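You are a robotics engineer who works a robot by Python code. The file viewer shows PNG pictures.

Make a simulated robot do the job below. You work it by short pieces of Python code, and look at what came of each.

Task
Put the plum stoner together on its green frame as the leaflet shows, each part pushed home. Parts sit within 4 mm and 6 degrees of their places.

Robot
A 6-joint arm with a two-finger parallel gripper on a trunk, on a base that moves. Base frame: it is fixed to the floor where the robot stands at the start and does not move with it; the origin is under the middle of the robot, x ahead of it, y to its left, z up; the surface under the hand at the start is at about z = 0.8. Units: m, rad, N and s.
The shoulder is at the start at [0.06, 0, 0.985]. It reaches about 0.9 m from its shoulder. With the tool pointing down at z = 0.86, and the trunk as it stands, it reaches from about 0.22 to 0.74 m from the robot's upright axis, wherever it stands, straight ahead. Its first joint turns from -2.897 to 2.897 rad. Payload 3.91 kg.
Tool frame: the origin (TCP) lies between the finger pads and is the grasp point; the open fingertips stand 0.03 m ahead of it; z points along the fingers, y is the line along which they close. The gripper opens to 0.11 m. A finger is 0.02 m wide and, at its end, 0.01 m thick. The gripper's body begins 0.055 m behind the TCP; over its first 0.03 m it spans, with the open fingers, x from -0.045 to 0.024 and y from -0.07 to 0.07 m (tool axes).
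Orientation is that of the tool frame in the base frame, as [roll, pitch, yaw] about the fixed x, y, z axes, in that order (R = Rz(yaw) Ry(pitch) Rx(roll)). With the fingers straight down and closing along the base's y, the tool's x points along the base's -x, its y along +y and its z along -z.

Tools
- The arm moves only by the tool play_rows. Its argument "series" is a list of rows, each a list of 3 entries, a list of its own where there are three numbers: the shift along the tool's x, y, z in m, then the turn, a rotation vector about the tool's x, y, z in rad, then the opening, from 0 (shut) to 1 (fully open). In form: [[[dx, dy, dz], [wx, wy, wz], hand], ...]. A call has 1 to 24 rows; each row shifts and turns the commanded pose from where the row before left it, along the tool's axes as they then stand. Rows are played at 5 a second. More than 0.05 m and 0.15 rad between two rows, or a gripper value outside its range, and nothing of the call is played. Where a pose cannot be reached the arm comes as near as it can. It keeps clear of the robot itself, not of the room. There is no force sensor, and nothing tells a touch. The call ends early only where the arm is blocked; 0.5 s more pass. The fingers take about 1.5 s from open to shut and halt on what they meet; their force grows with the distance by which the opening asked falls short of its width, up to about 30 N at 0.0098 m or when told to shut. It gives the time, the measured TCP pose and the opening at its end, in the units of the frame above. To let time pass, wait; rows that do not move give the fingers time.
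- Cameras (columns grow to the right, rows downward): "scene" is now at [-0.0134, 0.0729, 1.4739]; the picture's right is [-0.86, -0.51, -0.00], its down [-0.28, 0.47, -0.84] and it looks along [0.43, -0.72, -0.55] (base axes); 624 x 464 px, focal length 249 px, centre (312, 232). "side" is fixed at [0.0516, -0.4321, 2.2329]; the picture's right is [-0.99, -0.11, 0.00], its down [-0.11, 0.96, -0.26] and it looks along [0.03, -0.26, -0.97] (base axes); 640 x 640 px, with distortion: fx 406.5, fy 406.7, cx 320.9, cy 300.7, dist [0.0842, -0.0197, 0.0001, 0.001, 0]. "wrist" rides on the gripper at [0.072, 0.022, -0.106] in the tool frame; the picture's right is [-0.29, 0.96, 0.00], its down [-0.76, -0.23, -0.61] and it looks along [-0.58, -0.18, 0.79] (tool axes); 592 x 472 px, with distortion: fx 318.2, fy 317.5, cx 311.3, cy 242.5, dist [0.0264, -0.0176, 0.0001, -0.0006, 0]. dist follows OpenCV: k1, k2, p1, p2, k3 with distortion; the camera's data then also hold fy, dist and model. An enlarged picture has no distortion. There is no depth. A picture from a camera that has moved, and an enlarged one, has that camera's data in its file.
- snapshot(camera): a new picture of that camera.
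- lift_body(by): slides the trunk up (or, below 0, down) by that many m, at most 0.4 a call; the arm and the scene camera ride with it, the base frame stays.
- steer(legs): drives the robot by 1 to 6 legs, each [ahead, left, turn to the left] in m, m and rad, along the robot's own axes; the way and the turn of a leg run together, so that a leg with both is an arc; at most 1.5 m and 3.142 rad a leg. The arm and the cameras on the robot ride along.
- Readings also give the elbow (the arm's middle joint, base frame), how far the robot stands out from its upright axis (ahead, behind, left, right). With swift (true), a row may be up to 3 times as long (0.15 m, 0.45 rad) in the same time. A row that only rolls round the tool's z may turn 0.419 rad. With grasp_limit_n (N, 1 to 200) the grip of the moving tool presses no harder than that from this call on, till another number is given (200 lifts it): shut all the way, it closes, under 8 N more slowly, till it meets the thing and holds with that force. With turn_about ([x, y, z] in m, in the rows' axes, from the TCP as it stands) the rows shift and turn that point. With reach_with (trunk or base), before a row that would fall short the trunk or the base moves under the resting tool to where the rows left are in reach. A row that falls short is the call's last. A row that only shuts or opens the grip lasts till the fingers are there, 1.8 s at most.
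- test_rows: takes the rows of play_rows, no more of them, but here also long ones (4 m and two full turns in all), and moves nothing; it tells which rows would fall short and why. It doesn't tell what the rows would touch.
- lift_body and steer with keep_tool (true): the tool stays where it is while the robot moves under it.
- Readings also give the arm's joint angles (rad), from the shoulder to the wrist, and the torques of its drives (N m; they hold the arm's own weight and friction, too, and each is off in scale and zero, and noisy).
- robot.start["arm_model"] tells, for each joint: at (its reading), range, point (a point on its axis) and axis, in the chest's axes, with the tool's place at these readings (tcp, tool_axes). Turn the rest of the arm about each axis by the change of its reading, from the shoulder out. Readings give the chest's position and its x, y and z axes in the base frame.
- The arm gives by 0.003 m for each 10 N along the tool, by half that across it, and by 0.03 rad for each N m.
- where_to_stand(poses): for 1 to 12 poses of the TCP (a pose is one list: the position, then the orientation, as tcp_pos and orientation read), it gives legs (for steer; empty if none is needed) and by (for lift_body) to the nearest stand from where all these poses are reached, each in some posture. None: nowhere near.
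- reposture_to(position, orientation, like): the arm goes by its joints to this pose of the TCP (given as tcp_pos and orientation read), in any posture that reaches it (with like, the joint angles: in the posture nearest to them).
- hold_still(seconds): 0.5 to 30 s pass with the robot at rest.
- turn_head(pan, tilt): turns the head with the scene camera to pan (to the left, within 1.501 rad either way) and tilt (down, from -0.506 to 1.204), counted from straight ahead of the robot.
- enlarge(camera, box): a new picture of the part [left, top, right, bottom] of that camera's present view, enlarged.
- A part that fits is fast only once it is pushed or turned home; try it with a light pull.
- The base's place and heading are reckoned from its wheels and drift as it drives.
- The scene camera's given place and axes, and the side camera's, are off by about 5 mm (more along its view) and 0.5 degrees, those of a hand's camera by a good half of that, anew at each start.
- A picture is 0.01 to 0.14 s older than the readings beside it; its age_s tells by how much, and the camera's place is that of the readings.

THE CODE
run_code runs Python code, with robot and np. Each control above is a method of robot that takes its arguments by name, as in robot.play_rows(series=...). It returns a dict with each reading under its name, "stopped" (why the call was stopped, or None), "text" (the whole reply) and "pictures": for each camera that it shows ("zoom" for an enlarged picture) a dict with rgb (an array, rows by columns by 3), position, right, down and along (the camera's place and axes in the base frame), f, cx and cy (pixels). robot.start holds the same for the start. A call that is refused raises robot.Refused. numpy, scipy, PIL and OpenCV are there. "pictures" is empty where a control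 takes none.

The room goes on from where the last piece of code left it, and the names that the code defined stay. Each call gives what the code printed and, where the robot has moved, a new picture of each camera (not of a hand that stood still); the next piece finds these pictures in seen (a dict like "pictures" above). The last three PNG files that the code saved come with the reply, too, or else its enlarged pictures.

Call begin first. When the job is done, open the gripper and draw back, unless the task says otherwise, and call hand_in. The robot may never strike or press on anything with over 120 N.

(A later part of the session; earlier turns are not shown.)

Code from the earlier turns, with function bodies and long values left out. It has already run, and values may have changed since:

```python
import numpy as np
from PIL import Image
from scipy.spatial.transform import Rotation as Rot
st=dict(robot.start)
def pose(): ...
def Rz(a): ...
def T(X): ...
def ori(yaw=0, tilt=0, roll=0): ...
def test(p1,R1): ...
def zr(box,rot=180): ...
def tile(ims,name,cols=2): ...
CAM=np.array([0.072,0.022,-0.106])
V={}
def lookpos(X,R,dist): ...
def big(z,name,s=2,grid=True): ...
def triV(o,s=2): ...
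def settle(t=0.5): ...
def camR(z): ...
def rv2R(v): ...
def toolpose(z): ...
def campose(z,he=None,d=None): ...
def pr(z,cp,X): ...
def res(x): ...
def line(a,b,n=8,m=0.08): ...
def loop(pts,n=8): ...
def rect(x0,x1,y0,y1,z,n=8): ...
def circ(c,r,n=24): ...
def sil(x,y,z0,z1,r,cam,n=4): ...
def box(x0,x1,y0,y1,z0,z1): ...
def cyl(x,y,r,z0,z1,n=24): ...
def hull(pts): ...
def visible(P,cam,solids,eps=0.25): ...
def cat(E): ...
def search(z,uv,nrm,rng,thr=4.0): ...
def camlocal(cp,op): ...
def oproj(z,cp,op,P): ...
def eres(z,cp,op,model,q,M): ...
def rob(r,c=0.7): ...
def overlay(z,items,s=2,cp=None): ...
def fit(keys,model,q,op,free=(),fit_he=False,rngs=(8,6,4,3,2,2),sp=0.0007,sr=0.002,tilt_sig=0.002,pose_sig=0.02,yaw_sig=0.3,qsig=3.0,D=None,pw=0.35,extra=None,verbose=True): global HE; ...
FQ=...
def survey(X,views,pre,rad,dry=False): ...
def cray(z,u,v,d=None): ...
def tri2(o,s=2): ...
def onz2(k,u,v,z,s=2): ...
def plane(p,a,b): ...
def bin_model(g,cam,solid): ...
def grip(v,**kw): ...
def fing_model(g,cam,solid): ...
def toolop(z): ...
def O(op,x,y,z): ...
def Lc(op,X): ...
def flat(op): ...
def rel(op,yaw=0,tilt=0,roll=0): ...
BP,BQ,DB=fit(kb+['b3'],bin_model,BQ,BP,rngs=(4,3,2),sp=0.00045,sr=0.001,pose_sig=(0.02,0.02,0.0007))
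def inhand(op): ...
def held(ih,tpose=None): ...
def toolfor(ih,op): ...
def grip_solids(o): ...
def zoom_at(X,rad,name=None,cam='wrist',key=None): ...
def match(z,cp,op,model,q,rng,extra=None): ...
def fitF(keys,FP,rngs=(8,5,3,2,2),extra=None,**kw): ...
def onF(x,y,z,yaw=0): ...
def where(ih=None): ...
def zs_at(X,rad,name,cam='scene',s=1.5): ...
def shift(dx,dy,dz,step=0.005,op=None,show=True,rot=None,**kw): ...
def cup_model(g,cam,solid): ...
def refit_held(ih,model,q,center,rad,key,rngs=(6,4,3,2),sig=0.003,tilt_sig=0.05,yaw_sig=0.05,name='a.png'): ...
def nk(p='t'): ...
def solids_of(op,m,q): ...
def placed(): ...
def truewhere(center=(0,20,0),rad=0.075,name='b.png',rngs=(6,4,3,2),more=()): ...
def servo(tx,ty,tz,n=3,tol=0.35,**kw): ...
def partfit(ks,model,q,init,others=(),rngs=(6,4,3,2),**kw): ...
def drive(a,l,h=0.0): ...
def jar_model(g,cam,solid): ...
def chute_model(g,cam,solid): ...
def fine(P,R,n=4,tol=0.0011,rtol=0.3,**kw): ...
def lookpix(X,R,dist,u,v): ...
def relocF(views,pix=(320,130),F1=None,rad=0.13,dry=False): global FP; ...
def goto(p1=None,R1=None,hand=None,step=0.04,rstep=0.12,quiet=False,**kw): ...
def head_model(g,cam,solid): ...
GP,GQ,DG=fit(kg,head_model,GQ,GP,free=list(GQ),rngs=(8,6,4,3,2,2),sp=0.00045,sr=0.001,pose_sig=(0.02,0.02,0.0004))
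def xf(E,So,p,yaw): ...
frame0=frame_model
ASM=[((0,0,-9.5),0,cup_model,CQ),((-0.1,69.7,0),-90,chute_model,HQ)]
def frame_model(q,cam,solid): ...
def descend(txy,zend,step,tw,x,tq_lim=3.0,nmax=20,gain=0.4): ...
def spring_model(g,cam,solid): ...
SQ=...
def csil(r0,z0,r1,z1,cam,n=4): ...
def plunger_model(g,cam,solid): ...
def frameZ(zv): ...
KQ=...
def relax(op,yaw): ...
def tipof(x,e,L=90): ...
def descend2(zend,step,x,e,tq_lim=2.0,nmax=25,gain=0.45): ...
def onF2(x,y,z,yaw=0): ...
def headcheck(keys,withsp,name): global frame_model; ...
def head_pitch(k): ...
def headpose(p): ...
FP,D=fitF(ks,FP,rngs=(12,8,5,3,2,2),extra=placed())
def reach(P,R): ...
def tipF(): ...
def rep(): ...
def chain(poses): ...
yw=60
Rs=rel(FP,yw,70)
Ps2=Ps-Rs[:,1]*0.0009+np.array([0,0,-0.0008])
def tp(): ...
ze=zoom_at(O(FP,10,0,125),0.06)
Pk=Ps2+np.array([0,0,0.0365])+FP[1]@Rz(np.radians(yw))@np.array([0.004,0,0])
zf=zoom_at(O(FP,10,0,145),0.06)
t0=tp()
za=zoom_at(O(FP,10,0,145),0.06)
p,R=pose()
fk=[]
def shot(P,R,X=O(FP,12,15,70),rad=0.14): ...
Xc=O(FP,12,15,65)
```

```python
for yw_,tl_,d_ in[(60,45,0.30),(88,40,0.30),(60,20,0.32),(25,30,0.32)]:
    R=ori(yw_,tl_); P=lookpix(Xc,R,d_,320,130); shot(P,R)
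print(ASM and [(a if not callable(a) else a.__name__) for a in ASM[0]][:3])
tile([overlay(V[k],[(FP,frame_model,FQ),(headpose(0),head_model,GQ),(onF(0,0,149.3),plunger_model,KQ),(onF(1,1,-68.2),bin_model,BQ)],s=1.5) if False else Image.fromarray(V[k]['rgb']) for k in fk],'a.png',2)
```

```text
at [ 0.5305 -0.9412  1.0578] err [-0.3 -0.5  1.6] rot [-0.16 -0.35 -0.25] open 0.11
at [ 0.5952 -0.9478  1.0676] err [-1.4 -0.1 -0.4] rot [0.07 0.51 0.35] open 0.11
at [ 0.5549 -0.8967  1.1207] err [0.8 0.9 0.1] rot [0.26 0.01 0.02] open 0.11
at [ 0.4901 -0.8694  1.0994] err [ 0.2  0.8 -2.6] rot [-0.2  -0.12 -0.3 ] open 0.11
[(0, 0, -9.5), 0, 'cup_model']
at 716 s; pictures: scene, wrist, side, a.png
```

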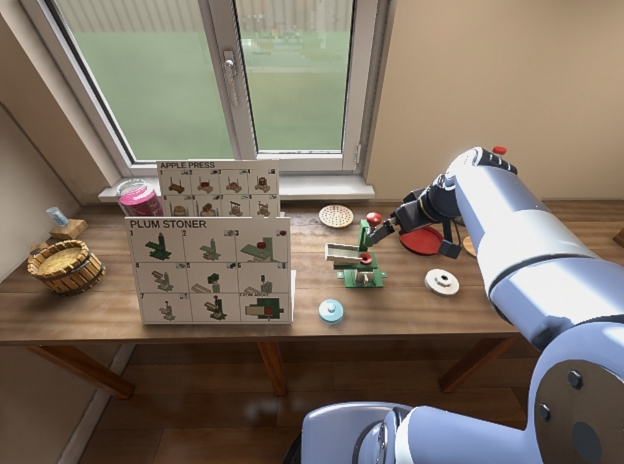

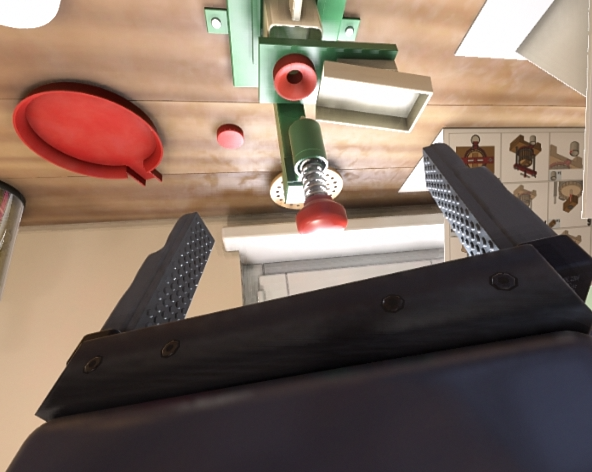

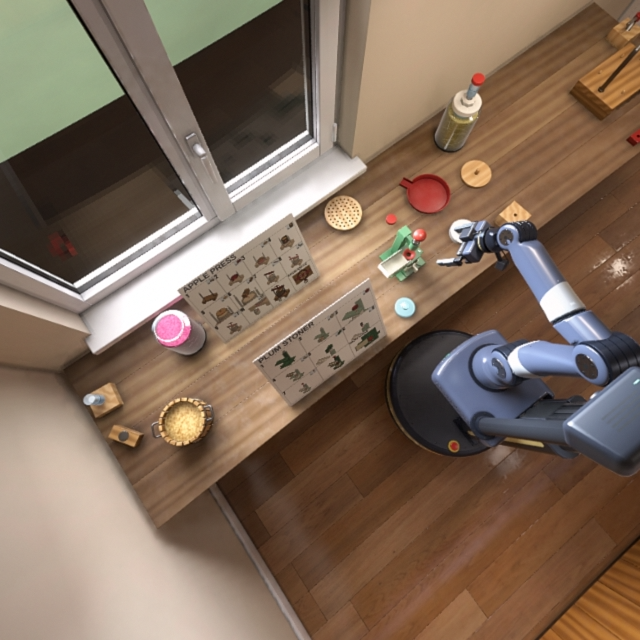

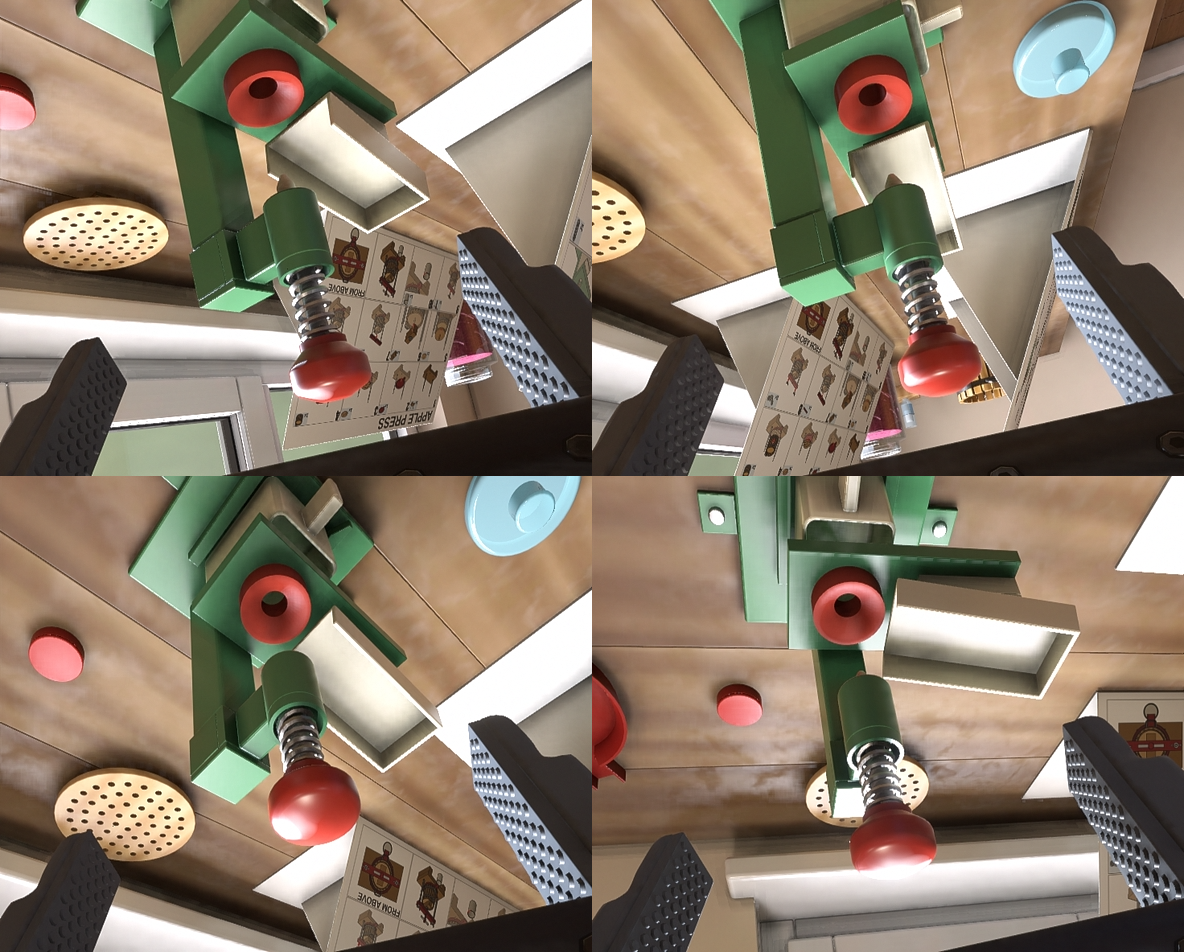

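```python
F2,D=fitF(fk,FP,rngs=(5,3,2,2),extra=placed())
FP=F2
old={k:V[k]['tpose'] for k in fk}
for k in fk:
    z=V[k]; p,R=z['tpose']; z['tpose']=(p+D[k][:3],rv2R(D[k][3:])@R)
parts={'bin':((1,1,-68.2),0,bin_model,BQ),'cup':(ASM[0][0],ASM[0][1],ASM[0][2],ASM[0][3]),'chute':(ASM[1][0],ASM[1][1],ASM[1][2],ASM[1][3]),
       'head':((52,0,73.8),180,head_model,GQ),'spring':((0,0,106.6),0,spring_model,SQ),'plunger':((0,0,149),0,plunger_model,KQ)}
res={}
for n,(p,y,m,q) in parts.items():
    ex=[solids_of(FP,frame0,FQ)]+[solids_of(onF(*pp,yaw=yy),mm,qq) for nn,(pp,yy,mm,qq) in parts.items() if nn!=n]
    o,_,_=fit(fk,m,q,onF(*p,yaw=y),rngs=(4,3,2,2),sp=1e-6,sr=1e-6,tilt_sig=0.03 if n not in('bin',) else 0.005,pose_sig=0.004,yaw_sig=0.05,extra=ex,verbose=False)
    res[n]=o
    print(n,'nominal',p,y,'fit',Lc(FP,o[0]).round(1),Rot.from_matrix(FP[1].T@o[1]).as_euler('xyz',degrees=True).round(1))
print('barrel top',Lc(FP,O(res['head'],52,0,40.9)).round(1),'knob top',Lc(FP,O(res['plunger'],0,0,29.5)).round(1))
tile([overlay(V[k],[(onF(*p,yaw=y),m,q) for n,(p,y,m,q) in parts.items() if n in('head','plunger','chute','cup')],s=2) for k in fk[:2]],'a.png',2)
for k in fk: V[k]['tpose']=old[k]
```

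```text
n 1165 med|r| 0.30 inl 0.85 pos [ 0.5876 -0.8341  0.8773] +- [0.3215 0.2698 0.2913] rpy [0.0585 0.0195 1.2819] +- [0.0523 0.0532 0.0843]
bin nominal (1, 1, -68.2) 0 fit [  0.9   1.5 -67.2] [-0.  -0.  -0.5]
cup nominal (0, 0, -9.5) 0 fit [-0.   0.1 -9.7] [0.  0.1 0. ]
chute nominal (-0.1, 69.7, 0) -90 fit [-0.3 69.6  0.5] [ -0.4  -0.4 -89.7]
head nominal (52, 0, 73.8) 180 fit [52.2  0.4 73.9] [ -0.    0.6 180. ]
spring nominal (0, 0, 106.6) 0 fit [  0.4  -0.4 106.2] [-1. -1.  0.]
plunger nominal (0, 0, 149) 0 fit [ -0.4   0.8 148.9] [ 0.4 -0.5 -0. ]
barrel top [ -0.3   0.4 114.2] knob top [ -0.6   0.6 178.4]
at 716 s; pictures: none, as the robot has not moved
```

```python
p,R=pose()
goto(p+np.array([0,0,0.06]),R)
drive(-0.07,-0.831)
settle(2.0)
zs_at(O(FP,10,20,55),0.17,'b.png')
r=robot.enlarge(camera='side',box=[300,150,540,390]); Image.fromarray(r['pictures']['zoom']['rgb']).save('c.png')
a0=robot.start['pictures']['side']['rgb'].astype(float); a1=robot.snapshot(camera='side')['pictures']['side']['rgb'].astype(float)
Image.fromarray(np.hstack([a0,a1]).astype(np.uint8)).save('a.png')
print(st['opening'],T(pose()[0]))
```

```text
at [ 0.4893 -0.8686  1.16  ] err [-1.1 -0.8 -0.4] rot [-0.09 -0.04 -0.06] open 0.11
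base [-0.0776 -0.8309  0.006 ] tcp [ 0.3592 -0.8682  1.1609]
0.11 [ 0.3594 -0.8684  1.1609]
at 720 s; pictures: scene, wrist, side, b.png, c.png, a.png
```

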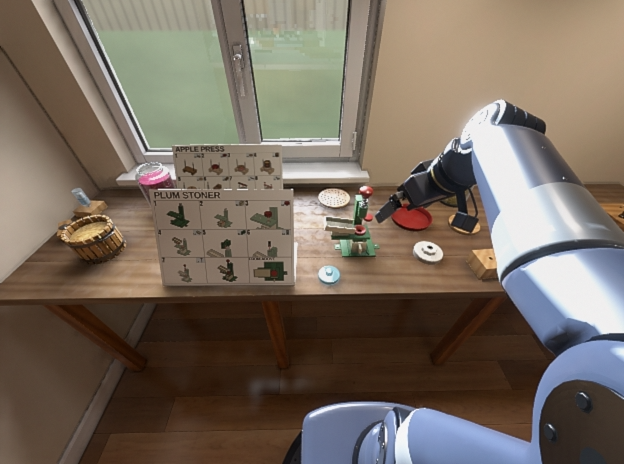

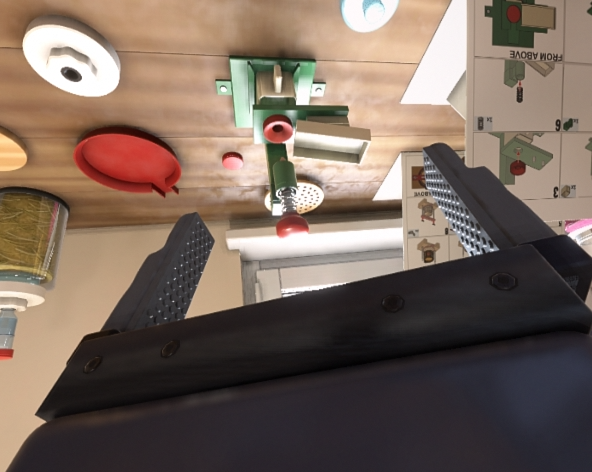

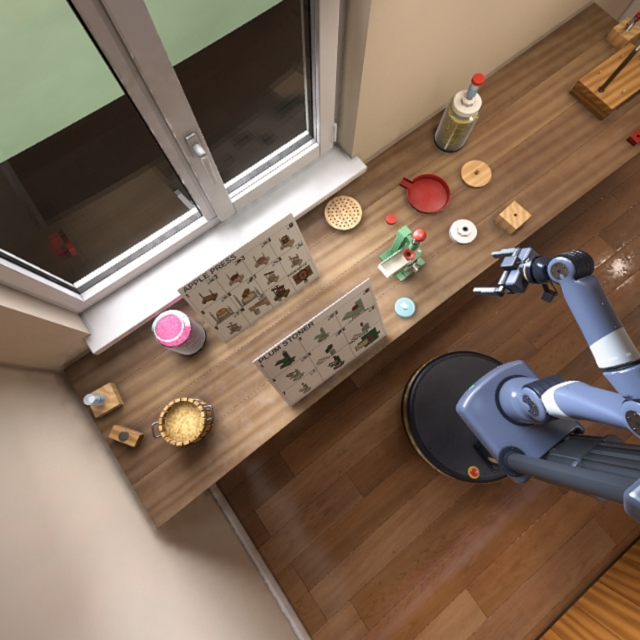

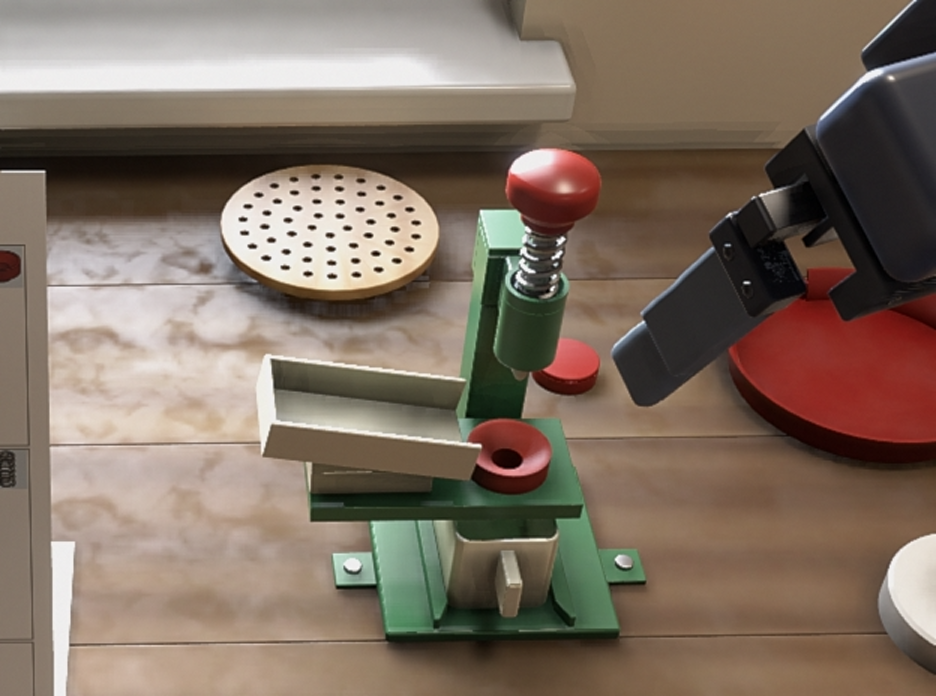

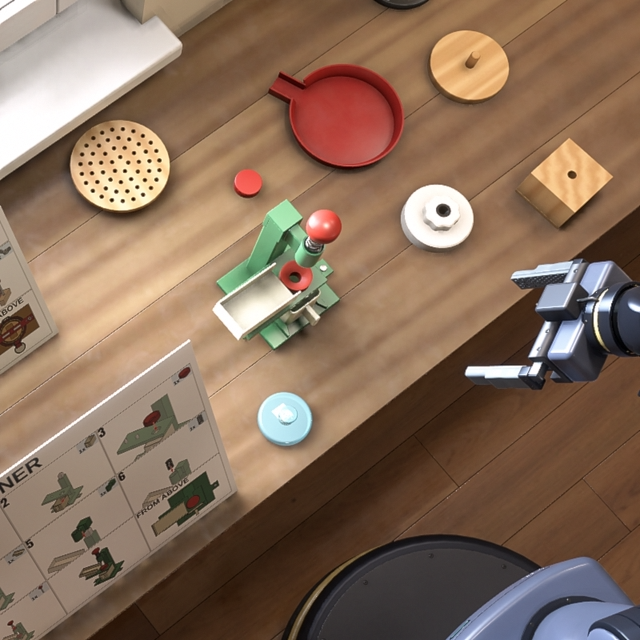

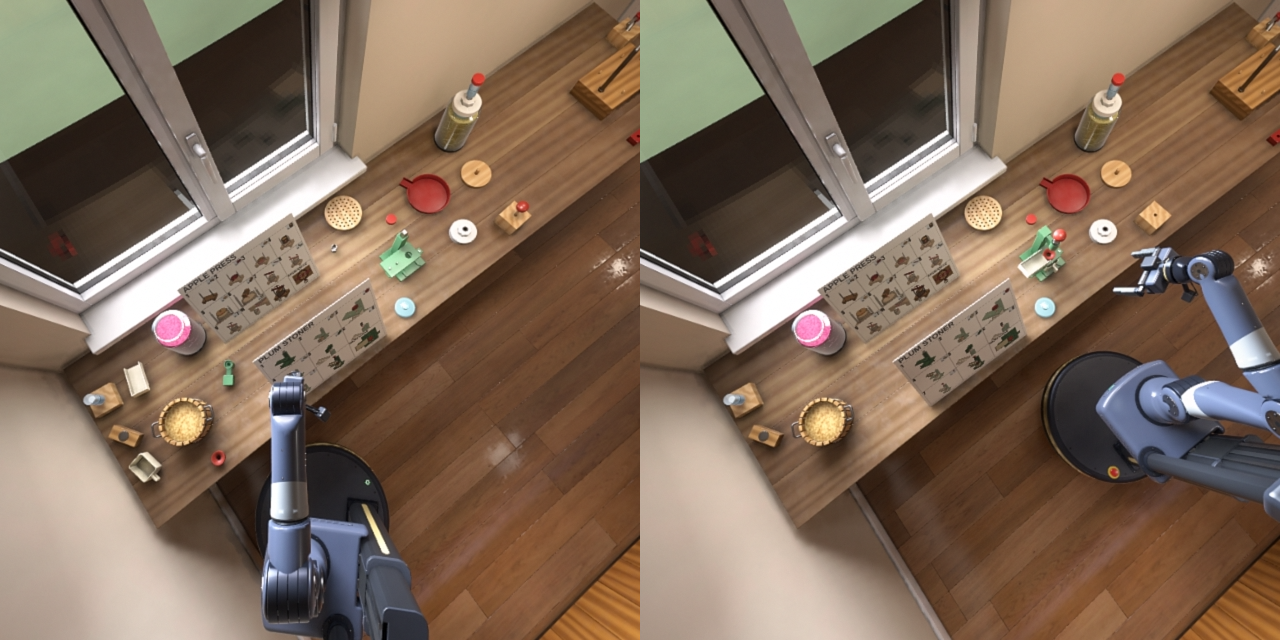

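Request:
hand_in()

```text
Handed in.
```

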